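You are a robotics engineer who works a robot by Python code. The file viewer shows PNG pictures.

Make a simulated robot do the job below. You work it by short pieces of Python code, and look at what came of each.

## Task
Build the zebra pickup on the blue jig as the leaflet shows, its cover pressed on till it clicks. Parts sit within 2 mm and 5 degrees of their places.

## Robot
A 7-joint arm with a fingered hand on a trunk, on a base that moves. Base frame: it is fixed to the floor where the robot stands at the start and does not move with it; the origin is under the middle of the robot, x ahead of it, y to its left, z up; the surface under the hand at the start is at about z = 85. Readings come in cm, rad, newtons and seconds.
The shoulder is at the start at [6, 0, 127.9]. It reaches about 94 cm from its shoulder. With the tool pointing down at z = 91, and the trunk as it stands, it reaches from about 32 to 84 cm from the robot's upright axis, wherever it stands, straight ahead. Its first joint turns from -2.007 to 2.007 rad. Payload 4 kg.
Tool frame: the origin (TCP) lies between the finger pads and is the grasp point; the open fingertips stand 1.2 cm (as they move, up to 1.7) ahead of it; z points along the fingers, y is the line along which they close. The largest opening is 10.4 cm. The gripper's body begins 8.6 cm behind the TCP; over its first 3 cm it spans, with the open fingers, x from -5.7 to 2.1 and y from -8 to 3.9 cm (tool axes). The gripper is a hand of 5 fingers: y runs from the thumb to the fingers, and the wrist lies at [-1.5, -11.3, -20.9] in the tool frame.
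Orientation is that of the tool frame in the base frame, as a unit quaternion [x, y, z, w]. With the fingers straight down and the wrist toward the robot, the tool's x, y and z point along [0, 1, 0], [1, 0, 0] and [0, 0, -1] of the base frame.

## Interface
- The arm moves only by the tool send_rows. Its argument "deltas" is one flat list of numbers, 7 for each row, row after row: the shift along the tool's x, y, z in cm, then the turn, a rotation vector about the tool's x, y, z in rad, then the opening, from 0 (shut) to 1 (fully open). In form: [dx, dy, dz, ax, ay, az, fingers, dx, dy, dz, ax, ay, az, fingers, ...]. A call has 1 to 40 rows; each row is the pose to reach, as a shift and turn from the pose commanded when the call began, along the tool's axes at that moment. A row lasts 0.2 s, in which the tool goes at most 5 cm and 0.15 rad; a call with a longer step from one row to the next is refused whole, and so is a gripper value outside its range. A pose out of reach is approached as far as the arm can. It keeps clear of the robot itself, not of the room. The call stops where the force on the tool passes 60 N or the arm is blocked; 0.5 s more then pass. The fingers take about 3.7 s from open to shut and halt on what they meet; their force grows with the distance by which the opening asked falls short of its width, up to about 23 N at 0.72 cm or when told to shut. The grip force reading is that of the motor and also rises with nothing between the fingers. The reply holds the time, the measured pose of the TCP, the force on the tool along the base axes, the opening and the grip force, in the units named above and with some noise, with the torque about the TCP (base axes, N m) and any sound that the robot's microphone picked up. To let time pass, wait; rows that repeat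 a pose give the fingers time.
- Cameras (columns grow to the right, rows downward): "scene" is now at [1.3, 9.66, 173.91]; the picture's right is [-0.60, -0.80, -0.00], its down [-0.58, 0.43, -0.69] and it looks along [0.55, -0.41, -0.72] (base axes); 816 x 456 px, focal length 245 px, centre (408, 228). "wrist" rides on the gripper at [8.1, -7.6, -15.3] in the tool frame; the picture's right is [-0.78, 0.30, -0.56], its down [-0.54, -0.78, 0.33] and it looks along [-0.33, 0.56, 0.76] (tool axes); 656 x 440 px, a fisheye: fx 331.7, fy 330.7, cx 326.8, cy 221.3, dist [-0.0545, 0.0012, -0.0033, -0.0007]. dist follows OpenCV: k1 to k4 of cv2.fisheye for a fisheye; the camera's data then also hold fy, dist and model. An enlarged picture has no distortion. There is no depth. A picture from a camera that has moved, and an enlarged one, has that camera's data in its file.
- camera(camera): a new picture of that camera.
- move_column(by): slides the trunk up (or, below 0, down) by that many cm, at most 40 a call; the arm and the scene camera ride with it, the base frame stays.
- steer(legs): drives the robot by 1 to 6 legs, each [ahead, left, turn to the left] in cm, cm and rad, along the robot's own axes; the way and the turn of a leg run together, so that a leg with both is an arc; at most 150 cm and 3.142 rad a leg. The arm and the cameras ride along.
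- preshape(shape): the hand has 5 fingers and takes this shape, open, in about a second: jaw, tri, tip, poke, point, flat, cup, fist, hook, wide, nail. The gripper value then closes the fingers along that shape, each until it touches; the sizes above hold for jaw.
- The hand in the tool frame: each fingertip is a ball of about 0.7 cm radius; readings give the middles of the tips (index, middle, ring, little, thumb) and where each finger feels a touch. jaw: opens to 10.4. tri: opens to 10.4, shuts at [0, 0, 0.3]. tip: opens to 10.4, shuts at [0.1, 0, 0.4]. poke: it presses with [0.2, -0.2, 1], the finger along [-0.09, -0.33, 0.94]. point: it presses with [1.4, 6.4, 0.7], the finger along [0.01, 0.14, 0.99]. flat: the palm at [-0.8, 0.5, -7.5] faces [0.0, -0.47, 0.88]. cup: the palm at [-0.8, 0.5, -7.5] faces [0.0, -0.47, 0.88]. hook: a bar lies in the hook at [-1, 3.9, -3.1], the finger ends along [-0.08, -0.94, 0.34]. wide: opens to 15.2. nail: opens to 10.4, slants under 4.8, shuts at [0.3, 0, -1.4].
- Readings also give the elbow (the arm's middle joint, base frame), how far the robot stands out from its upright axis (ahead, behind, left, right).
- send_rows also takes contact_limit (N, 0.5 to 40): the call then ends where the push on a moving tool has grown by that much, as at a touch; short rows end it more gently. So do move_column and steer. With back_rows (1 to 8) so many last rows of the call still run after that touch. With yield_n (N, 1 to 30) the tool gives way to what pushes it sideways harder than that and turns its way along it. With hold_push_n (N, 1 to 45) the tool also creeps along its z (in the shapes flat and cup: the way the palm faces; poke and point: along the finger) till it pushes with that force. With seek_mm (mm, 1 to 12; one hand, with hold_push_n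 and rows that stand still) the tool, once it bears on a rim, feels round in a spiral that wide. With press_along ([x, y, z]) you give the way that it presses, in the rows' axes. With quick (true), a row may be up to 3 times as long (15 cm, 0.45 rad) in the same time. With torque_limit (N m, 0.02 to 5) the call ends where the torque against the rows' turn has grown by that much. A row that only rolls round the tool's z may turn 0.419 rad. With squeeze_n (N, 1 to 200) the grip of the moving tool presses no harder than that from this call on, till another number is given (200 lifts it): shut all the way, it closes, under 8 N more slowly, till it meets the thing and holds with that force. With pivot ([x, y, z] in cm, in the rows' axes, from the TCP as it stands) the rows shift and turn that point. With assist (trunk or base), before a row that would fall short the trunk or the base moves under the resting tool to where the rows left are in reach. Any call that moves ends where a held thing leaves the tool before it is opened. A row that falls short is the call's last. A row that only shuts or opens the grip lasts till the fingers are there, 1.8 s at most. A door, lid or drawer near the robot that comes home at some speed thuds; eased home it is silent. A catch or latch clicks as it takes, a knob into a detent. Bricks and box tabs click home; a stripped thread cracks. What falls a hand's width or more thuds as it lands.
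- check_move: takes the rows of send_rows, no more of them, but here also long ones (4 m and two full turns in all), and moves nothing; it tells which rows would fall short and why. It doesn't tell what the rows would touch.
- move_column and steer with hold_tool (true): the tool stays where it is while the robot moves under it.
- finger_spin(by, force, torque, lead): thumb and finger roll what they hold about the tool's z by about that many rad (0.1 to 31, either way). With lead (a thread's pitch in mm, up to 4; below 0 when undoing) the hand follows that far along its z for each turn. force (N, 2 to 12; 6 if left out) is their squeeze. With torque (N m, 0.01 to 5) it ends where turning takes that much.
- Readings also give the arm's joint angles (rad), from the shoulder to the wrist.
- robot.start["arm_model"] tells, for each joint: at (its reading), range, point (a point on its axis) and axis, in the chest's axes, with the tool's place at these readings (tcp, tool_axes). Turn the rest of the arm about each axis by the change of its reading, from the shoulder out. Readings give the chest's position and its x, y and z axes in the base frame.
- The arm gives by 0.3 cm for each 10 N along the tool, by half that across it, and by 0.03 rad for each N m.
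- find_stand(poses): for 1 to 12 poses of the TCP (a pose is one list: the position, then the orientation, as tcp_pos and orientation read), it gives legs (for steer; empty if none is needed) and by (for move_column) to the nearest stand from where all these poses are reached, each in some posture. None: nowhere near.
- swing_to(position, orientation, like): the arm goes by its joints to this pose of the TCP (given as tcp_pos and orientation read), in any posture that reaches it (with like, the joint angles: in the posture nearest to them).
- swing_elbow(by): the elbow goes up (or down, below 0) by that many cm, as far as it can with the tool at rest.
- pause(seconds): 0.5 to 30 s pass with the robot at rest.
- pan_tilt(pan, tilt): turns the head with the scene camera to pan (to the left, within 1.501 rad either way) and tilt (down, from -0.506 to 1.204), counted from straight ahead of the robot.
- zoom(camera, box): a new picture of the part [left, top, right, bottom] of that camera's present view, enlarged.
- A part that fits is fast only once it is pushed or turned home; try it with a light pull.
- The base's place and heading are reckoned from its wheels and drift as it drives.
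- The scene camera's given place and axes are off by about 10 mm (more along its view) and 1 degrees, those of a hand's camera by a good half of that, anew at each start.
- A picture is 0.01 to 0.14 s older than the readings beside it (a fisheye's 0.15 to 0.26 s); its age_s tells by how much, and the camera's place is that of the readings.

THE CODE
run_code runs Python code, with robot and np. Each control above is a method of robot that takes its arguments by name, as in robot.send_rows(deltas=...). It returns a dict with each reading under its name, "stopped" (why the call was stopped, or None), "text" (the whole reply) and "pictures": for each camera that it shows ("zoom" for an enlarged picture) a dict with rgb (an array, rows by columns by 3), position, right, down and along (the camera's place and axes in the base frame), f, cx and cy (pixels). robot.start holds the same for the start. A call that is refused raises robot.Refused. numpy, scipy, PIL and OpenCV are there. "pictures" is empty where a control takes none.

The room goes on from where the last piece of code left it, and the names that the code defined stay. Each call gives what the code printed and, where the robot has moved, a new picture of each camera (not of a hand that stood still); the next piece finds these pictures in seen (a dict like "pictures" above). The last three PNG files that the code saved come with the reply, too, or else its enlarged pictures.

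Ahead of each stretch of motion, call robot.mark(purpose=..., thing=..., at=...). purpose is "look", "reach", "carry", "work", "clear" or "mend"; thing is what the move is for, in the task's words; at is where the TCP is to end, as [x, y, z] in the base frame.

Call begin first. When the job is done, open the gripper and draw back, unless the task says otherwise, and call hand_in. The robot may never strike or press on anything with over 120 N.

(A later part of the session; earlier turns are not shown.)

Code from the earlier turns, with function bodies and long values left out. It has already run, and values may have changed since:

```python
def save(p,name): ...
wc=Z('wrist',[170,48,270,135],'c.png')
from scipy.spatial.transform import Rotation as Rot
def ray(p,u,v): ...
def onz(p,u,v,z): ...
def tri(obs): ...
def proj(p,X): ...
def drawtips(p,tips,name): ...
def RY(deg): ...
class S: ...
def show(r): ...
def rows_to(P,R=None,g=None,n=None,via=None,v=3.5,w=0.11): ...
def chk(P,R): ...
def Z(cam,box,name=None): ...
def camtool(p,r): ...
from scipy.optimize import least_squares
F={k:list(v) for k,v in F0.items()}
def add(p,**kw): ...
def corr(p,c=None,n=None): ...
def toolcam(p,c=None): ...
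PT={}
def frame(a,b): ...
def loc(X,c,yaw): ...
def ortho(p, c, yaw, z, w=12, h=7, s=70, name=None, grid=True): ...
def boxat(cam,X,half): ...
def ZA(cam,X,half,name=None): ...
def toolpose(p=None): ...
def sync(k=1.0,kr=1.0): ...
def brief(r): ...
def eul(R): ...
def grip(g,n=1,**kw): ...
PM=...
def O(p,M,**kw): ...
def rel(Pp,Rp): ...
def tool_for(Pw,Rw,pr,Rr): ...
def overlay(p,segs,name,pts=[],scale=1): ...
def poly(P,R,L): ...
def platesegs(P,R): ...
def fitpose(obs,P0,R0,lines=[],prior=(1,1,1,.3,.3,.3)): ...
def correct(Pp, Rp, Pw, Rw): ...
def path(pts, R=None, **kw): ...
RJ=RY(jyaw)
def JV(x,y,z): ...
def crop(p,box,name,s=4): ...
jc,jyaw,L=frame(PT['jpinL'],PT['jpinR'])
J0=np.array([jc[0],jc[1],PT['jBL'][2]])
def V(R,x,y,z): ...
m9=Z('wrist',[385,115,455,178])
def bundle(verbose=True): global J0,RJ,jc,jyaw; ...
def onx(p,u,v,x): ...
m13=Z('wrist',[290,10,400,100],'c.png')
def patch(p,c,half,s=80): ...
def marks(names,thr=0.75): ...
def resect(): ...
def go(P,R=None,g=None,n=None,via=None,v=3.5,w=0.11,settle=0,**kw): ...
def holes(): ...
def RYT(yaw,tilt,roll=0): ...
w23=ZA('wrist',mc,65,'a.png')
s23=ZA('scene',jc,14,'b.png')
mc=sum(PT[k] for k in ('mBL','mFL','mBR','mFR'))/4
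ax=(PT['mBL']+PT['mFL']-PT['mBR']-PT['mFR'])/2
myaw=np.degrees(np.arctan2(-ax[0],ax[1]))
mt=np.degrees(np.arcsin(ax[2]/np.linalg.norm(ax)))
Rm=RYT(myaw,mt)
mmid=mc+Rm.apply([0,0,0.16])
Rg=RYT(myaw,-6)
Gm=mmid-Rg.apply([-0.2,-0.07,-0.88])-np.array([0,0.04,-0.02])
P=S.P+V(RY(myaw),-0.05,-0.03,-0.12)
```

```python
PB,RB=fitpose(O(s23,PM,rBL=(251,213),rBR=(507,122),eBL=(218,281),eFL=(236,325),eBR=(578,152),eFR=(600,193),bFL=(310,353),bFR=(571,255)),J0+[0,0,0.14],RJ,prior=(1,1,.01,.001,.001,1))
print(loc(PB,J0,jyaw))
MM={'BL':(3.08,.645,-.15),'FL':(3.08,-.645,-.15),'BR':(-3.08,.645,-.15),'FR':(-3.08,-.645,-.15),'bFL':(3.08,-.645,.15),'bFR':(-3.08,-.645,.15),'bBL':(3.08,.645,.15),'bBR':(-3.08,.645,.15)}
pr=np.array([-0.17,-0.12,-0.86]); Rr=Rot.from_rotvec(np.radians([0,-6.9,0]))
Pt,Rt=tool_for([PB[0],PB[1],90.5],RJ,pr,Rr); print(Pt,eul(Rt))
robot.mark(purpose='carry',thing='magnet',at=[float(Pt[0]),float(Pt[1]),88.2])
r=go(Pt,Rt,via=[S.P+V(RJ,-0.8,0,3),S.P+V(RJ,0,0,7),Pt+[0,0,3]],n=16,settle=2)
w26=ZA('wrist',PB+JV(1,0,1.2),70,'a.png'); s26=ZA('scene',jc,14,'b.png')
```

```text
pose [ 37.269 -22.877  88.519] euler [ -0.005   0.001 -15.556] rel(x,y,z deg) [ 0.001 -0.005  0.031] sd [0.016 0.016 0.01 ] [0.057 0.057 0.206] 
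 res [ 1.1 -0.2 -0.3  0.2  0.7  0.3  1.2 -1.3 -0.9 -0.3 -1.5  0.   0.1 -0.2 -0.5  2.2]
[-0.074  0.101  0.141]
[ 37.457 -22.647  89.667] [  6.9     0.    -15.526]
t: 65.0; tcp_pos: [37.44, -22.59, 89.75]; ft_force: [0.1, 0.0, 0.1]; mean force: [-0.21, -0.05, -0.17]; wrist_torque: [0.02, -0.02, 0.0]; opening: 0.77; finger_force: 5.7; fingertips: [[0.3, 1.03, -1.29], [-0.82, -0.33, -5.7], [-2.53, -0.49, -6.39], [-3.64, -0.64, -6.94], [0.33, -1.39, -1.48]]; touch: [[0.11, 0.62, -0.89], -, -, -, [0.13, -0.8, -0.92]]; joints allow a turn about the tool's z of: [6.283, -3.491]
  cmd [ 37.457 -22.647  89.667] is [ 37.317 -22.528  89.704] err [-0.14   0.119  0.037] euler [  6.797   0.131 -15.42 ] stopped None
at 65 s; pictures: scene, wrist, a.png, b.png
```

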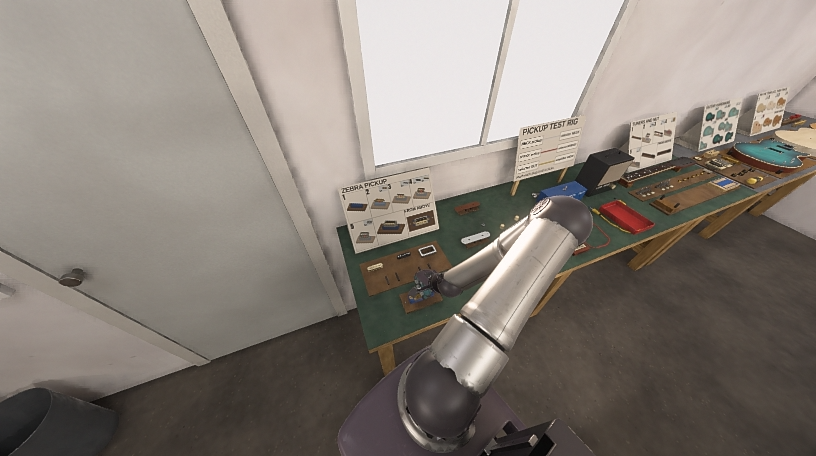

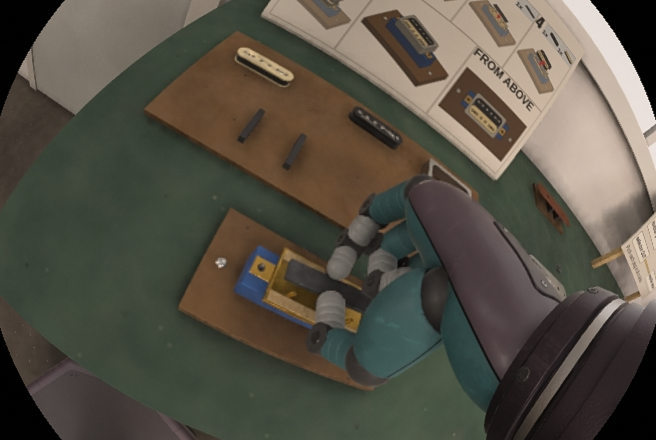

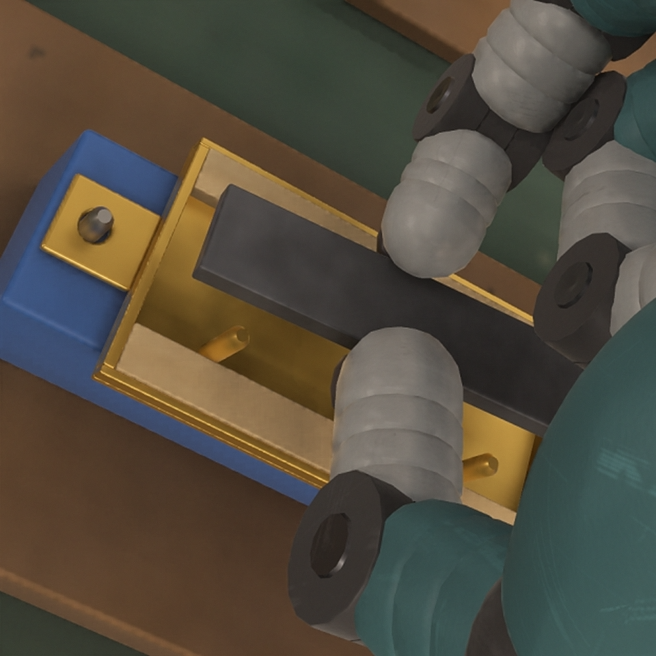

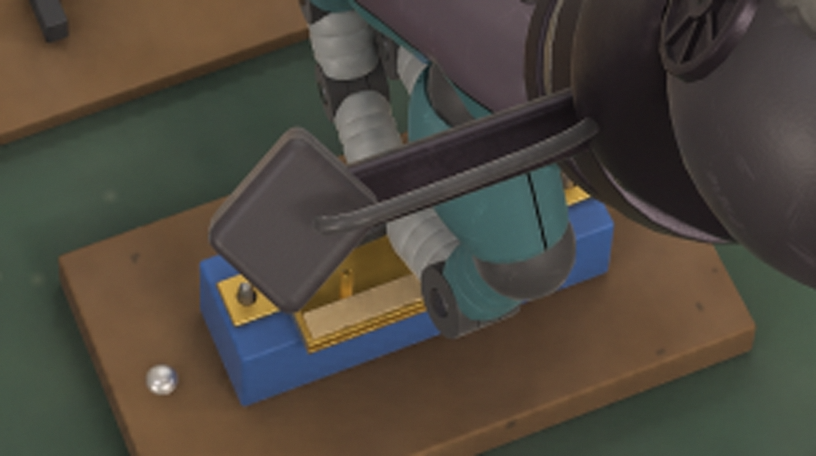

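```python
marks(['crL','bkL','bkR','spot1','bs1','screwL','ts1']); add(w26,jBL=(87,128),jpinL=(105,215)); resect()
w26a=ZA('wrist',PB+JV(2.6,0,1.2),42,'a.png')
ortho(w26,PB+JV(0.8,0,0),jyaw,90.68,w=7,h=3.5,s=170,name='b.png');
```

```text
crL 0.92 [-0.184  0.061] | bkL 0.95 [-0.185  0.146] | bkR 0.91 [-0.184  0.183] | spot1 0.99 [-0.161  0.057] | bs1 0.97 [-0.084  0.043] | screwL 0.99 [-0.069  0.031] | ts1 0.91 [-0.047  0.021] | 
cam offset [0.011 0.032 0.061] [-0.125 -0.083 -0.096] {'jpinL': (-0.9, 0.4), 'jBL': (0.7, 0.5), 'crL': (0.1, 0.1), 'bkL': (0.2, 0.1), 'bkR': (0.6, 0.1), 'screwL': (-0.4, -0.7), 'spot1': (-0.3, 0.1), 'ts1': (0.4, 0.4), 'bs1': (-0.2, -0.9)}
at 65 s; pictures: a.png, b.png
```

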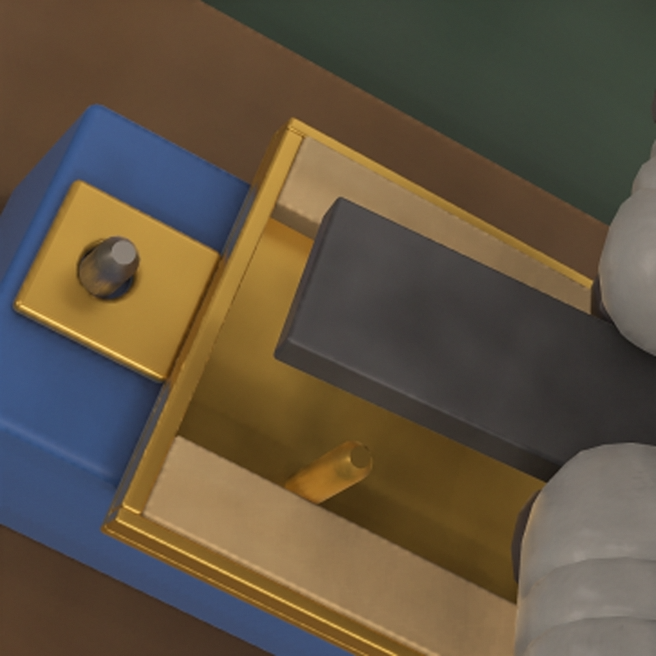

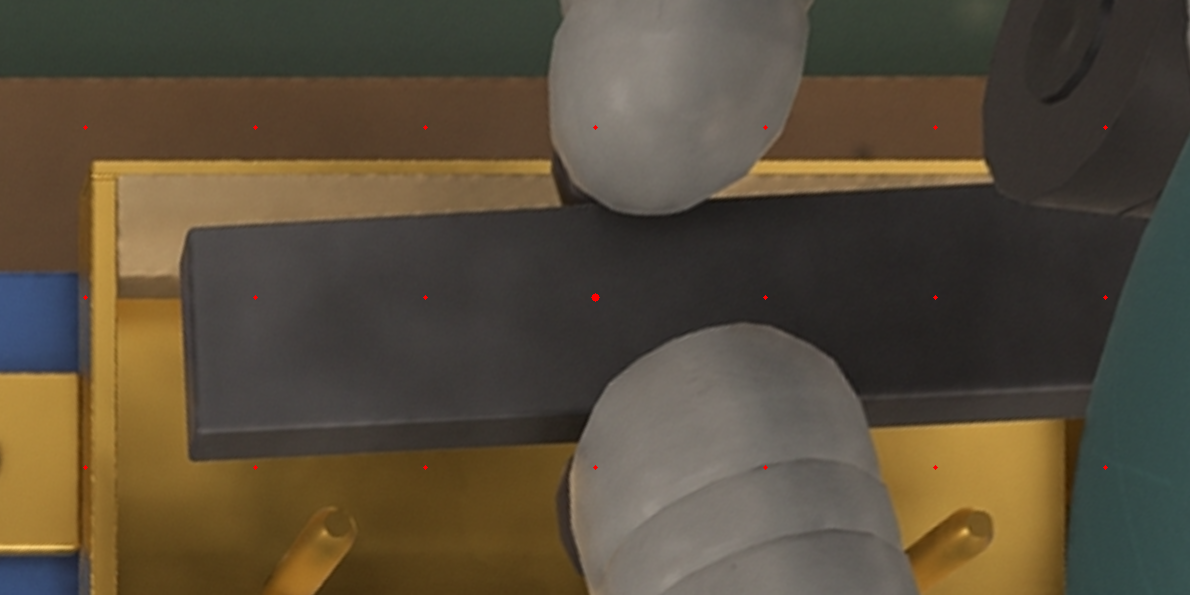

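```python
from scipy.ndimage import map_coordinates, gaussian_filter
def edgepts(p,a,b,n=8,half=6,avg=5):
    # a,b: pixel ends of a stretch of a straight edge; returns sub-pixel edge points
    im=gaussian_filter(p['rgb'].astype(float),(0.8,0.8,0)); a=np.array(a,float);b=np.array(b,float); d=(b-a)/np.linalg.norm(b-a); nn=np.array([-d[1],d[0]])
    out=[]; s=np.arange(-half,half+.01,.25)
    for t in np.linspace(0,1,n):
        c=a+(b-a)*t; G=c[None,None]+s[:,None,None]*nn+np.arange(-avg,avg+1)[None,:,None]*d
        prof=np.stack([map_coordinates(im[...,k],[G[...,1],G[...,0]],order=1).mean(1) for k in range(3)],1)
        g=gaussian_filter(np.linalg.norm(np.gradient(prof,axis=0),axis=1),2); i=np.argmax(g)
        lo,hi=max(0,i-6),min(len(s),i+7); w=np.clip(g[lo:hi]-0.5*g[i],0,None)
        out.append(c+nn*(w@s[lo:hi])/w.sum())
    return out
def EL(p,M,k1,k2,a,b,n=8,half=5): return [(p,M[k1],M[k2],e) for e in edgepts(p,a,b,n,half)]
def fitpose(obs,P0,R0,lines=[],prior=(1,1,1,.3,.3,.3),sl=1.2,so=1.5):
    qs={id(o[0]):corr(o[0]) for o in list(obs)+list(lines)}
    def res(x):
        R=R0*Rot.from_rotvec(x[3:]); P=P0+x[:3]
        out=[(proj(qs[id(p)],P+R.apply(m))-uv)/so for p,m,uv in obs]
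        for p,a,b,uv in lines:
            A=proj(qs[id(p)],P+R.apply(a));B=proj(qs[id(p)],P+R.apply(b)); d=(B-A)/np.linalg.norm(B-A); e=np.array(uv)-A
            out.append([(d[0]*e[1]-d[1]*e[0])/sl])
        return np.concatenate(out+[x/np.array(prior)])
    s=least_squares(res,np.zeros(6),loss='soft_l1',x_scale=[.1]*3+[.01]*3); x=s.x
    R=R0*Rot.from_rotvec(x[3:]); P=P0+x[:3]
    sd=np.sqrt(np.diag(np.linalg.inv(s.jac.T@s.jac)))
    print('pose',P,'euler',eul(R),'rel(x,y,z deg)',np.degrees(x[3:]),'sd',sd[:3],np.degrees(sd[3:]),'\n res',np.round(s.fun[:-6],1))
    return P,R
ln=EL(w26a,MM,'BL','BR',(350,201),(582,309))+EL(w26a,MM,'bFL','bFR',(290,363),(535,476))+EL(w26a,MM,'bFL','bBL',(278,343),(319,226))+EL(w26,MM,'BL','BR',(448,286),(527,322),5,3)+EL(w26,MM,'bFL','bFR',(470,406),(530,433),5,3)
Pt,Rt=toolpose()
Pm,Rm2=fitpose(O(w26a,MM,BL=(339,196),FL=(283,341)),Pt+Rt.apply(pr)+[0,0,.05],RJ,lines=ln+[(w26a,MM['FL'],MM['FR'],(520,449)),(w26,MM['FL'],MM['FR'],(540,422))],prior=(.15,.15,.08,.2,.2,.2),sl=0.5,so=2)
PB2,RB2=fitpose(O(w26a,PM,rBL=(292,116),eBL=(78,179),eFL=(14,305),bFL=(102,529),pFL=(361,455))+O(w26,PM,pFR=(492,461)),PB,RJ,lines=EL(w26a,PM,'rBL','rBR',(305,123),(585,277))+EL(w26,PM,'rBL','rBR',(462,277),(527,313),4,3),prior=(1,1,.01,.001,.001,1))
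print('plate',loc(PB2,J0,jyaw),'magnet',loc(Pm,PB2,jyaw),rel(Pm,Rm2)[0],np.degrees(rel(Pm,Rm2)[1].as_rotvec()))
q=corr(w26a); print('inner rim',loc(onz(q,305,138,88.8),PB2,jyaw),loc(onz(q,144,514,88.8),PB2,jyaw),'spacer',loc(onz(q,177,435,88.83),PB2,jyaw),loc(onz(q,277,201,88.83),PB2,jyaw))
```

```text
pose [ 37.169 -22.765  90.706] euler [ -3.575   5.41  -14.448] rel(x,y,z deg) [ 5.374 -3.623 -1.246] sd [0.024 0.021 0.063] [0.604 0.424 0.219] 
 res [-0.1 -0.4  1.4  0.3  0.2  0.1 -0.  -0.1 -0.1 -0.1 -0.2 -0.1  0.  -0.3  0.2  0.  -0.1 -0.1  0.1  0.1  0.3  0.2  0.1  0.   0.  -0.1 -0.2 -0.1 -0.  -0.1 -0.
 -0.2 -0.1  0.2  0.3  0.3  0.4  0.5  0.1 -3.5]
pose [ 37.268 -22.853  88.526] euler [  0.016  -0.014 -15.202] rel(x,y,z deg) [-0.014  0.016 -0.324] sd [0.008 0.008 0.013] [0.059 0.06  0.13 ] 
 res [ 0.1  1.4  1.2 -1.   3.3 -1.  -0.  -1.3 -0.9 -0.4 -0.  -1.3 -1.1 -0.9 -0.8 -0.7 -0.6 -0.4 -0.2  0.1  0.5  0.5  0.6  0.7]
plate [-0.051  0.094  0.147] magnet [ 0.058 -0.119  2.18 ] [-0.148 -0.082 -1.026] [  5.311 -10.412  -0.824]
inner rim [3.167 1.694 0.274] [ 3.158 -1.75   0.274] spacer [ 3.172 -1.096  0.304] [3.18  1.048 0.304]
at 65 s; pictures: none, as the robot has not moved
```

```python
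PB=(PB+PB2*2)/3; byaw=-15.35; RB=RY(byaw)
pr,Rr=rel(Pm,Rm2); pr=pr+np.array([0,0.02,0.05])
def held():
    Pt,Rt=toolpose(); P=Pt+Rt.apply(pr); R=Rt*Rr
    e=loc(P,PB,byaw); a=np.degrees((RB.inv()*R).as_rotvec()); print('  held rel plate',e,'rot',a); return e,a
Pt,Rt=tool_for(PB+V(RB,-0.06,0,1.68),RYT(byaw,-7.5),pr,Rr)
err=toolpose()[0]-S.P
r=go(Pt-0.3*err,Rt,n=5,settle=3,contact_limit=2.5); held()
marks(['crL','bkL','bkR','spot1','bs1','screwL','ts1']); resect()
w27=ZA('wrist',PB+JV(1,0,1.0),70); w27a=ZA('wrist',PB+JV(2.6,0,0.8),42,'a.png'); s27=ZA('scene',jc,14,'c.png')
def boxsegs(P,R): return poly(P,R,[MM[k] for k in('BL','FL','FR','BR')])+poly(P,R,[MM[k] for k in('bFL','bFR')])
Pt,Rt=toolpose(); overlay(w27,boxsegs(Pt+Rt.apply(pr),Rt*Rr),'b.png',pts=[PB+RB.apply(PM[k]) for k in('pFL','pFR','pBL','pBR')])
```

```text
t: 66.8; tcp_pos: [37.48, -22.92, 89.34]; ft_force: [0.5, -0.1, -0.1]; mean force: [-0.34, -0.17, -0.3]; wrist_torque: [0.01, 0.02, 0.01]; opening: 0.78; finger_force: 4.8; fingertips: [[0.27, 1.04, -1.34], [-0.82, -0.33, -5.7], [-2.53, -0.49, -6.39], [-3.64, -0.64, -6.94], [0.3, -1.43, -1.52]]; touch: [[-0.05, 0.49, -0.85], -, -, -, [0.24, -0.79, -0.91]]; joints allow a turn about the tool's z of: [6.283, -3.665]
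  cmd [ 37.494 -22.806  89.235] is [ 37.47  -22.767  89.294] err [-0.024  0.039  0.059] euler [  2.954  -5.196 -15.909] stopped None
  held rel plate [-0.053  0.019  1.729] rot [ 0.132 -7.493 -0.061]
crL 0.9 [0.022 0.063] | bkL 0.92 [0.024 0.099] | bkR 0.84 [0.017 0.115] | spot1 0.99 [0.03  0.062] | bs1 0.98 [0.062 0.078] | screwL 0.99 [0.074 0.077] | ts1 0.93 [0.095 0.076] | 
cam offset [-0.094 -0.065  0.055] [-0.02   0.017  0.026] {'crL': (0.2, -0.1), 'bkL': (-0.1, 0.3), 'bkR': (0.1, 0.1), 'screwL': (-0.2, -0.1), 'spot1': (-0.1, -0.2), 'ts1': (0.4, 0.6), 'bs1': (-0.3, -0.5)}
at 67 s; pictures: scene, wrist, a.png, c.png, b.png
```

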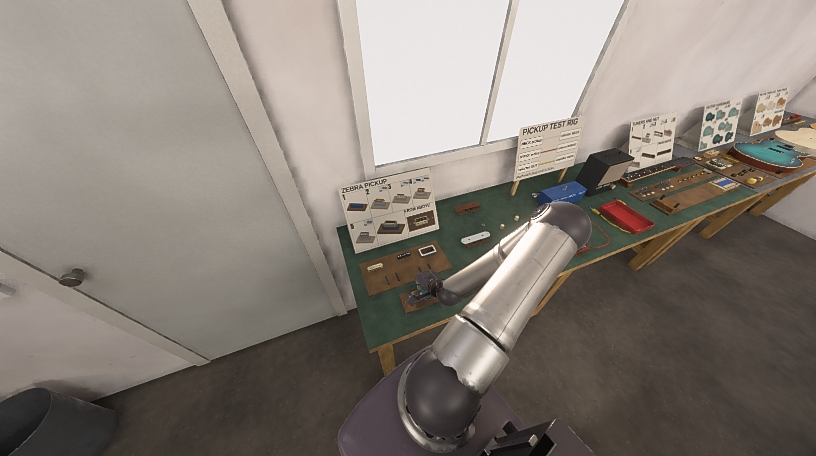

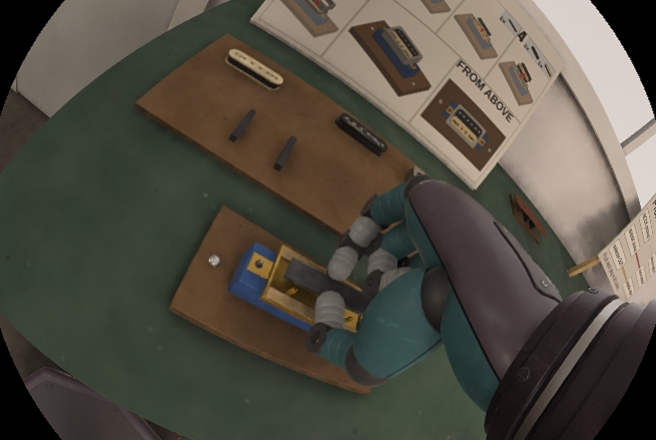

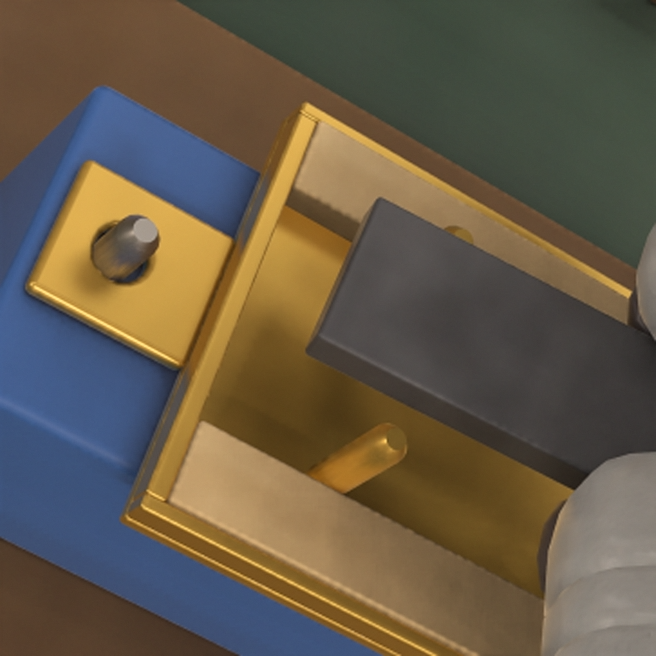

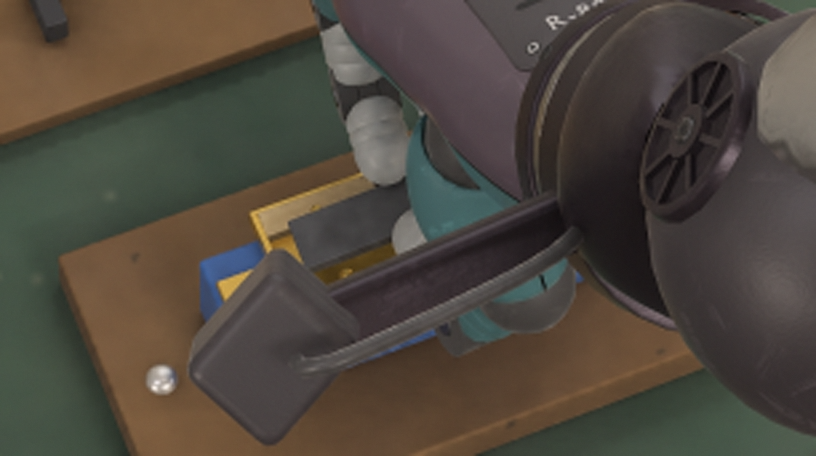

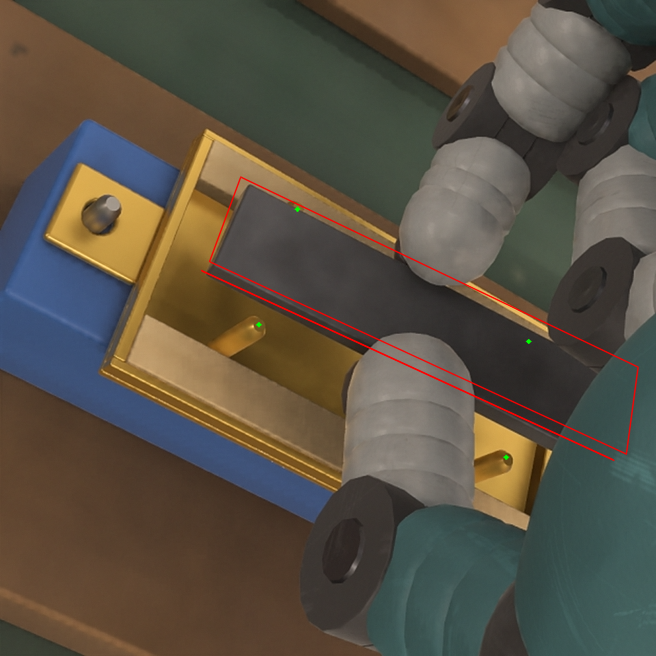

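```python
def autoL(p,M,P,R,k1,k2,t0,t1,n=8,half=5):
    q=corr(p); a=np.array(M[k1],float);b=np.array(M[k2],float)
    return EL(p,M,k1,k2,proj(q,P+R.apply(a+(b-a)*t0)),proj(q,P+R.apply(a+(b-a)*t1)),n,half)
def truetool(p):
    q=corr(p); c=toolcam(p)
    Mq=np.array([q['right'],q['down'],q['along']]).T; Mc=np.array([c['right'],c['down'],c['along']]).T
    R=Rot.from_matrix(Mq@Mc.T); return q['position']-R.apply(c['position']),R
Pt,Rt=truetool(w26); prT=Rt.inv().apply(Pm-Pt); RrT=Rt.inv()*Rm2; print(prT)
def magfit(w,wa_,extra=[],exl=[]):
    Pt,Rt=truetool(w); P=Pt+Rt.apply(prT); R=Rt*RrT
    print('pred',loc(P,PB,byaw),np.degrees((RB.inv()*R).as_rotvec()))
    ln=autoL(wa_,MM,P,R,'BL','BR',.02,.3,half=3)+autoL(wa_,MM,P,R,'bFL','bFR',.02,.35,half=3)+autoL(wa_,MM,P,R,'bFL','bBL',.1,.9,half=3)+autoL(w,MM,P,R,'BL','BR',.62,.76,5,2)+autoL(w,MM,P,R,'bFL','bFR',.7,.82,5,2)
    P,R=fitpose(extra,P,R,lines=ln+exl,prior=(.06,.06,.06,.015,.015,.015),sl=0.5,so=1.5)
    print('fit',loc(P,PB,byaw),np.degrees((RB.inv()*R).as_rotvec())); return P,R
Pm,Rm2=magfit(w27,w27a,O(s27,MM,BL=(289,222)),EL(s27,MM,'BL','BR',(300,218),(370,190),5,3))
pr,Rr=rel(Pm,Rm2)
```

```text
[-0.152 -0.104 -0.938]
pred [-0.144 -0.093  1.743] [ 0.253 -7.427 -0.194]
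pose [ 37.182 -23.036  90.202] euler [-10.666  -2.426 -16.485] rel(x,y,z deg) [-2.451 -3.264  1.718] sd [0.033 0.032 0.07 ] [1.129 0.603 0.33 ] 
 res [-1.2  2.   6.   4.9 -2.3 -2.  -1.9 -1.4  0.2  2.7  1.3  2.5 -1.6 -1.4 -1.3  1.   4.2  7.4 -0.6 -1.5 -0.8  0.1  1.3  1.6  0.6 -0.4 -0.1 -0.1  0.7  3.2  0.9
 -0.7  1.2 -2.3 -2.2 -2.  -6.3 -4.9 -3.4 -1.9  0.2]
fit [-0.191 -0.037  1.679] [ -2.313 -10.688   1.357]
at 67 s; pictures: none, as the robot has not moved
```

```python
for p,uvs in ((w26a,[(339,196),(274,355)]),(w27a,[(381,196),(305,352)])):
    print([np.round([(u-p['cx'])/p['f']*2000,(v-p['cy'])/p['f']*2000],1) for u,v in uvs])
ln=EL(w27a,MM,'BL','BR',(392,203),(435,225),3)+EL(w27a,MM,'BL','BR',(490,254),(620,321),5)+EL(w27a,MM,'bFL','bFR',(320,361),(560,481))+EL(w27a,MM,'bFL','bBL',(311,340),(357,228))+EL(w27,MM,'BL','BR',(466,298),(545,338),5,3)+EL(w27,MM,'bFL','bFR',(482,411),(545,443),5,3)
Pt,Rt=truetool(w27)
Pm,Rm2=fitpose(O(w27a,MM,BL=(381,196),FL=(317,339))+O(s27,MM,BL=(289,222)),Pt+Rt.apply(prT),Rt*RrT,lines=ln+EL(s27,MM,'BL','BR',(300,218),(370,190),5,3),prior=(.15,.15,.08,.1,.1,.1),sl=0.5,so=2)
print('fit',loc(Pm,PB,byaw),np.degrees((RB.inv()*Rm2).as_rotvec()))
overlay(s27,boxsegs(Pm,Rm2)+platesegs(PB,RB),'a.png',scale=2)
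```

```text
[array([-212.9,  226. ]), array([-266.4,  357. ])]
[array([-204.1,  220.6]), array([-266.8,  349.2])]
pose [ 37.248 -23.139  89.936] euler [ -8.236  -5.942 -17.115] rel(x,y,z deg) [-5.884 -0.905  2.768] sd [0.037 0.036 0.078] [1.33  0.814 0.426] 
 res [-0.8 -0.  -1.1  1.  -0.5 -0.4 -0.3 -0.3 -0.1 -0.1  0.1  0.2  0.1  0.1 -0.4  0.1  0.3  0.2  0.2  0.6  0.9  1.2  1.4 -0.5 -0.6 -0.8 -1.  -1.1  6.9  6.1  0.2
  0.5  0.3  0.2  0.5 -1.  -0.9 -0.8 -0.7 -0.8 -0.9 -0.9 -0.8 -0.7  0.1]
fit [-0.274  0.054  1.412] [-5.805 -8.319  2.188]
at 67 s; pictures: a.png
```

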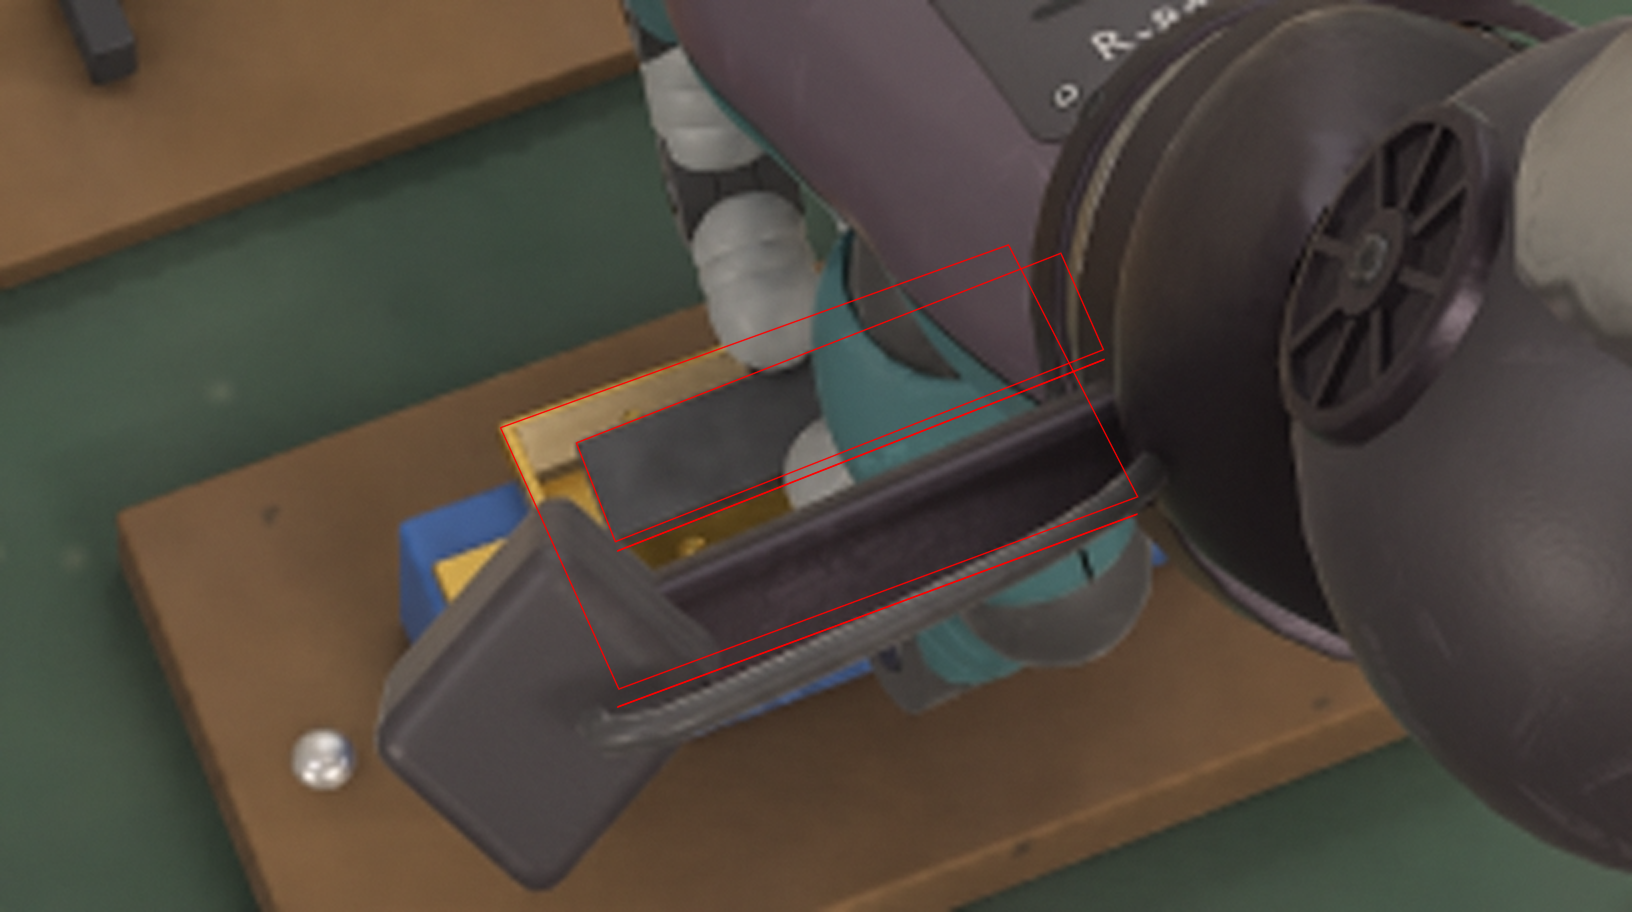

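```python
ln=EL(w27a,MM,'BL','BR',(392,203),(435,225),3)+EL(w27a,MM,'BL','BR',(490,254),(620,321),5)+EL(w27a,MM,'bFL','bFR',(320,361),(560,481))+EL(w27a,MM,'bFL','bBL',(311,340),(346,255),6)+EL(w27,MM,'BL','BR',(466,298),(545,338),5,3)+EL(w27,MM,'bFL','bFR',(482,411),(545,443),5,3)
for dz in (0,-0.12,-0.24):
    Pm,Rm2=fitpose(O(w27a,MM,BL=(381,196),FL=(317,339))+O(s27,MM,BL=(289,222)),Pt+Rt.apply(prT)+[0,0,dz],Rt*RrT,lines=ln+EL(s27,MM,'BL','BR',(300,218),(370,190),2,3),prior=(.3,.3,.003,.1,.1,.1),sl=0.5,so=2)
    print('fit',loc(Pm,PB,byaw),np.degrees((RB.inv()*Rm2).as_rotvec()),'at pins',loc(Pm+Rm2.apply([2.15,0,.15]),PB,byaw),loc(Pm+Rm2.apply([-1.85,0,.15]),PB,byaw))
for t in (S.last['touch'][0],S.last['touch'][4]): print(loc(Pt+Rt.apply(t),PB,byaw))
```

```text
pose [ 37.092 -22.977  90.266] euler [ -8.15   -1.003 -17.795] rel(x,y,z deg) [-0.901 -0.741  2.77 ] sd [0.002 0.004 0.003] [0.319 0.514 0.29 ] 
 res [-1.4 -0.4  0.1 -0.5 -1.1  0.5 -0.3 -0.3 -0.1 -0.1  0.1  0.3  0.1  0.2 -0.6 -0.1  0.1  0.   0.1  0.5  0.8  1.1  0.4 -0.9 -0.5 -0.2  0.2  0.6  0.3  0.5  0.4
  0.2  0.5 -1.  -0.8 -0.7 -0.6 -0.7 -3.5 -2.5]
fit [-0.159 -0.139  1.742] [-0.827 -8.17   2.512] at pins [ 1.946 -0.041  1.289] [-2.009 -0.22   1.856]
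pose [ 37.149 -23.033  90.146] euler [ -7.821  -2.429 -17.408] rel(x,y,z deg) [-2.374 -0.437  2.573] sd [0.002 0.005 0.003] [0.347 0.528 0.289] 
 res [-1.3 -0.3 -0.1  0.1 -1.   0.3 -0.3 -0.3 -0.1 -0.   0.1  0.2  0.1  0.1 -0.6 -0.1  0.1  0.   0.1  0.5  0.8  1.2  0.5 -0.9 -0.5 -0.2  0.1  0.5  0.2  0.4  0.3
  0.1  0.4 -0.8 -0.7 -0.6 -0.5 -0.6 -2.7 -1.6]
fit [-0.197 -0.069  1.622] [-2.285 -7.862  2.221] at pins [1.911 0.025 1.182] [-2.049 -0.14   1.726]
pose [ 37.207 -23.088  90.026] euler [ -7.446  -3.987 -16.995] rel(x,y,z deg) [-3.98  -0.079  2.356] sd [0.002 0.005 0.003] [0.385 0.548 0.291] 
 res [-1.1 -0.3 -0.3  0.7 -0.8 -0.  -0.2 -0.2 -0.  -0.   0.1  0.2  0.   0.  -0.7 -0.1  0.1  0.   0.2  0.6  0.9  1.3  0.7 -0.8 -0.5 -0.2  0.1  0.4  0.1  0.3  0.2
 -0.   0.2 -0.7 -0.6 -0.5 -0.3 -0.4 -1.9 -0.7]
fit [-0.235  0.001  1.503] [-3.874 -7.499  1.902] at pins [1.876 0.091 1.076] [-2.088 -0.059  1.593]
[-0.043  0.507  1.714]
[ 0.255 -0.772  1.673]
at 67 s; pictures: none, as the robot has not moved
```

```python
Pm=PB+V(RB,-0.19,-0.07,1.63); Rm2=RB*Rot.from_rotvec(np.radians([-2.2,-7.9,2.2]))
Pt,Rt=truetool(w27); prT=Rt.inv().apply(Pm-Pt); RrT=Rt.inv()*Rm2; pr,Rr=rel(Pm,Rm2)
Rn=Rot.from_euler('z',2.1,degrees=True)*S.R
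r=go(S.P+V(RB,0.06,0.06,-0.33),Rn,n=5,settle=2,contact_limit=2); held()
def look(n):
    marks(['crL','bkL','bkR','spot1','bs1','screwL','ts1']); resect()
    w=ZA('wrist',PB+JV(1,0,0.8),70); wa_=ZA('wrist',PB+JV(2.6,0,0.6),42,'a.png'); s=ZA('scene',jc,14,'c.png')
    return w,wa_,s
w28,w28a,s28=look(28)
Pt,Rt=truetool(w28); Pm=Pt+Rt.apply(prT); Rm2=Rt*RrT; print('pred',loc(Pm,PB,byaw),np.degrees((RB.inv()*Rm2).as_rotvec()))
overlay(w28,boxsegs(Pm,Rm2),'b.png',pts=[PB+RB.apply(PM[k]) for k in('pFL','pFR','pBL','pBR')],scale=1.5)
```

```text
t: 68.4; tcp_pos: [37.59, -22.78, 89.1]; ft_force: [-0.9, -0.3, 0.9]; mean force: [-0.01, 0.38, -0.15]; wrist_torque: [0.0, 0.02, 0.02]; opening: 0.78; finger_force: 4.8; fingertips: [[0.27, 1.04, -1.34], [-0.82, -0.33, -5.7], [-2.53, -0.49, -6.39], [-3.64, -0.64, -6.94], [0.3, -1.43, -1.52]]; touch: [[0.04, 0.45, -0.83], -, -, -, [0.13, -0.86, -0.85]]; joints allow a turn about the tool's z of: [6.283, -3.665]
  cmd [ 37.568 -22.764  88.905] is [ 37.545 -22.796  89.082] err [-0.024 -0.032  0.177] euler [  2.963  -5.442 -13.879] stopped None
  held rel plate [-0.206  0.018  1.417] rot [-2.584 -7.844  0.19 ]
crL 0.91 [ 0.139 -0.036] | bkL 0.91 [ 0.106 -0.058] | bkR 0.82 [ 0.085 -0.052] | spot1 0.99 [ 0.125 -0.039] | bs1 0.98 [ 0.069 -0.04 ] | screwL 0.99 [ 0.067 -0.037] | ts1 0.94 [ 0.072 -0.021] | 
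cam offset [-0.042  0.043 -0.009] [-0.056  0.069  0.021] {'crL': (0.2, 0.3), 'bkL': (0.0, 0.2), 'bkR': (0.4, -0.1), 'screwL': (-0.5, -0.6), 'spot1': (-0.1, 0.0), 'ts1': (0.5, 0.8), 'bs1': (-0.5, -0.7)}
pred [-0.099  0.025  1.353] [-2.542 -7.891  0.191]
at 68 s; pictures: scene, wrist, a.png, c.png, b.png
```

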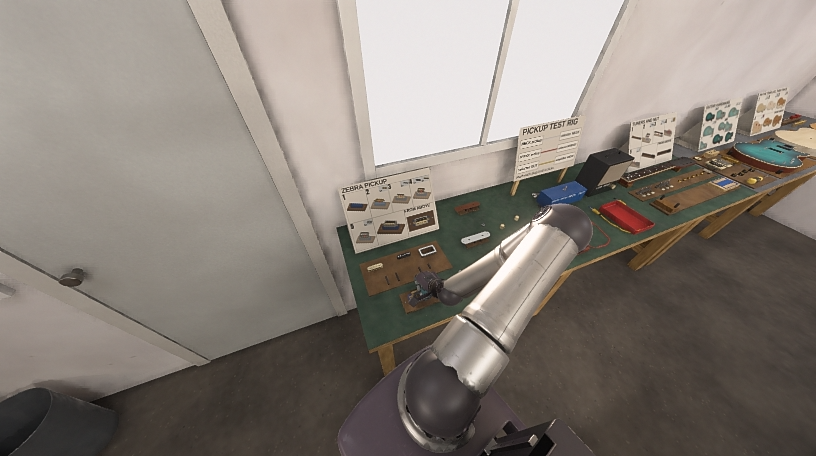

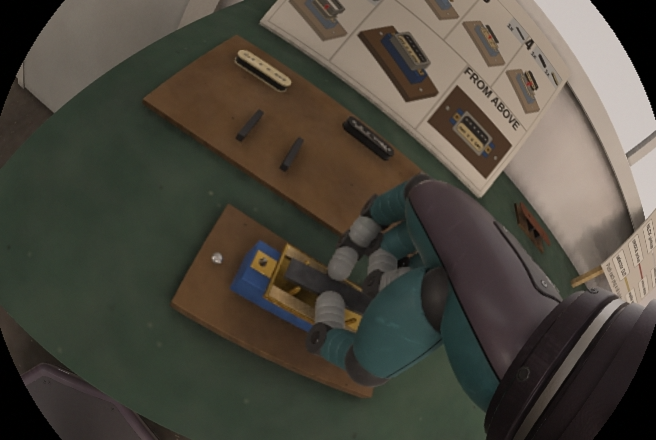

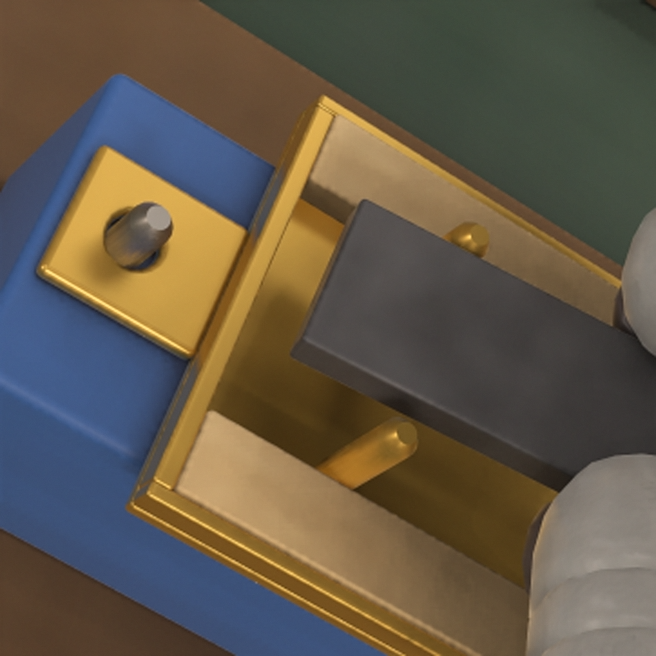

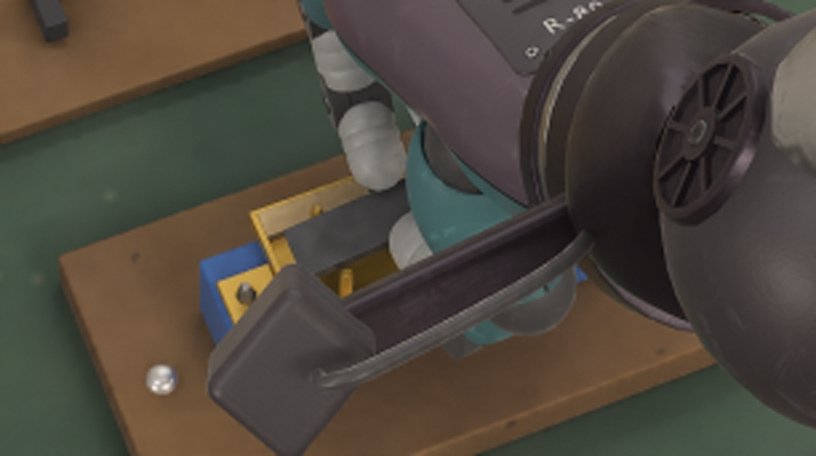

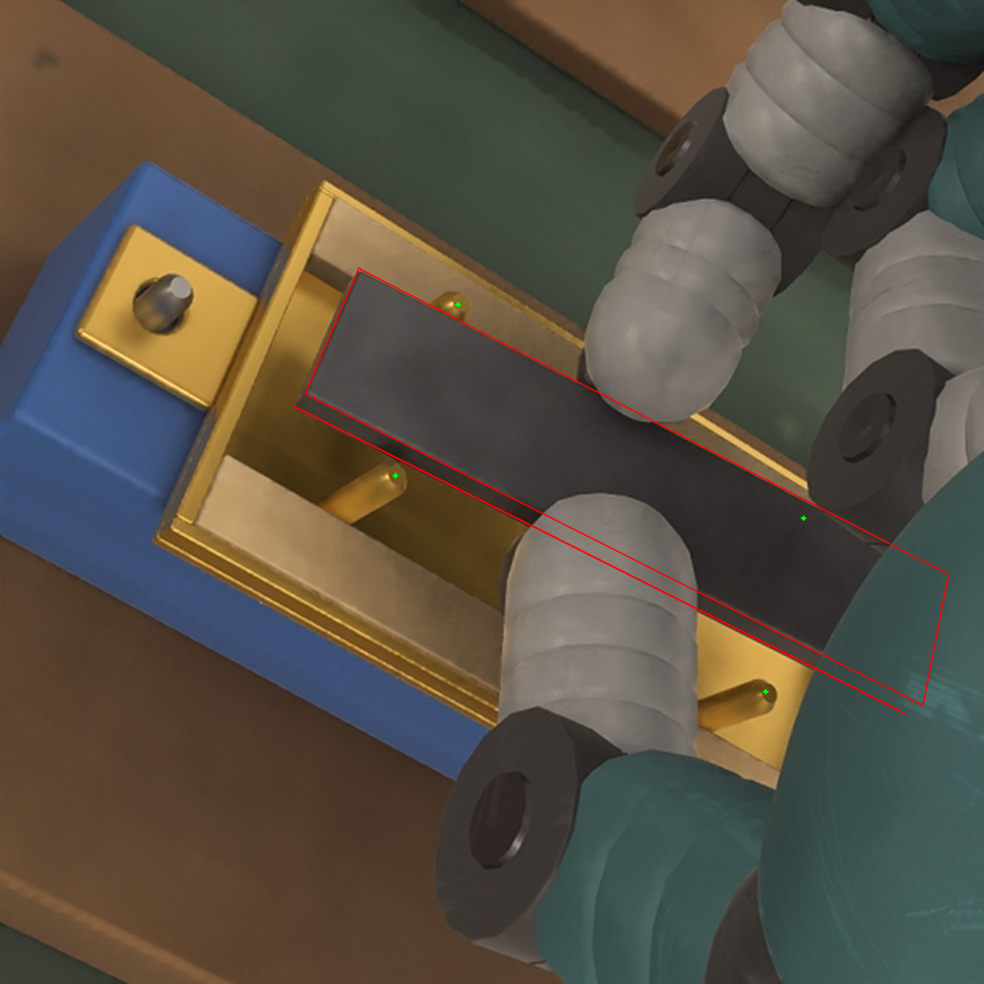

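```python
pr,Rr=rel(Pm,Rm2)
r=go(S.P+V(RB,0.02,-0.01,-0.62),n=6,settle=2,contact_limit=2); held()
w29,w29a,s29=look(29)
Pt,Rt=truetool(w29); Pm=Pt+Rt.apply(prT); Rm2=Rt*RrT; print('pred',loc(Pm,PB,byaw),np.degrees((RB.inv()*Rm2).as_rotvec()))
overlay(w29,boxsegs(Pm,Rm2),'b.png',pts=[PB+RB.apply(PM[k]) for k in('pFL','pFR','pBL','pBR')],scale=1.5)
```

```text
t: 70.5; tcp_pos: [37.57, -22.69, 88.32]; ft_force: [0.0, -0.8, -0.1]; mean force: [-0.12, 0.27, -0.04]; wrist_torque: [-0.04, 0.0, -0.01]; opening: 0.78; finger_force: 5.0; fingertips: [[0.27, 1.04, -1.34], [-0.82, -0.33, -5.7], [-2.53, -0.49, -6.39], [-3.64, -0.64, -6.94], [0.3, -1.43, -1.52]]; touch: [[0.01, 0.47, -0.85], -, -, -, [0.18, -0.93, -0.91]]; joints allow a turn about the tool's z of: [5.76, -3.665]; stopped in row 8: the force on the tool changed by as much as was asked; the commanded pose now lies on the row's line, as far along as the tool got
  cmd [ 37.564 -22.742  88.285] is [ 37.54  -22.692  88.31 ] err [-0.024  0.05   0.025] euler [  3.008  -5.4   -13.803] stopped stopped in row 8: the force on the tool changed by as much as was asked; the commanded pose now lies on the row's line, as far along as the tool got
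  held rel plate [-0.    -0.006  0.581] rot [-2.505 -7.846  0.108]
crL 0.9 [-0.038  0.055] | bkL 0.89 [-0.052  0.115] | bkR 0.8 [-0.067  0.148] | spot1 0.99 [-0.026  0.052] | bs1 0.97 [0.012 0.055] | screwL 0.99 [0.027 0.05 ] | ts1 0.94 [0.055 0.043] | 
cam offset [-0.054 -0.006  0.071] [-0.089  0.026 -0.029] {'crL': (0.2, 0.2), 'bkL': (0.0, 0.3), 'bkR': (0.5, 0.0), 'screwL': (-0.3, -0.5), 'spot1': (-0.2, -0.0), 'ts1': (0.4, 0.8), 'bs1': (-0.5, -0.8)}
pred [-0.064  0.002  0.671] [-2.551 -7.868  0.161]
at 71 s; pictures: scene, wrist, a.png, c.png, b.png
```

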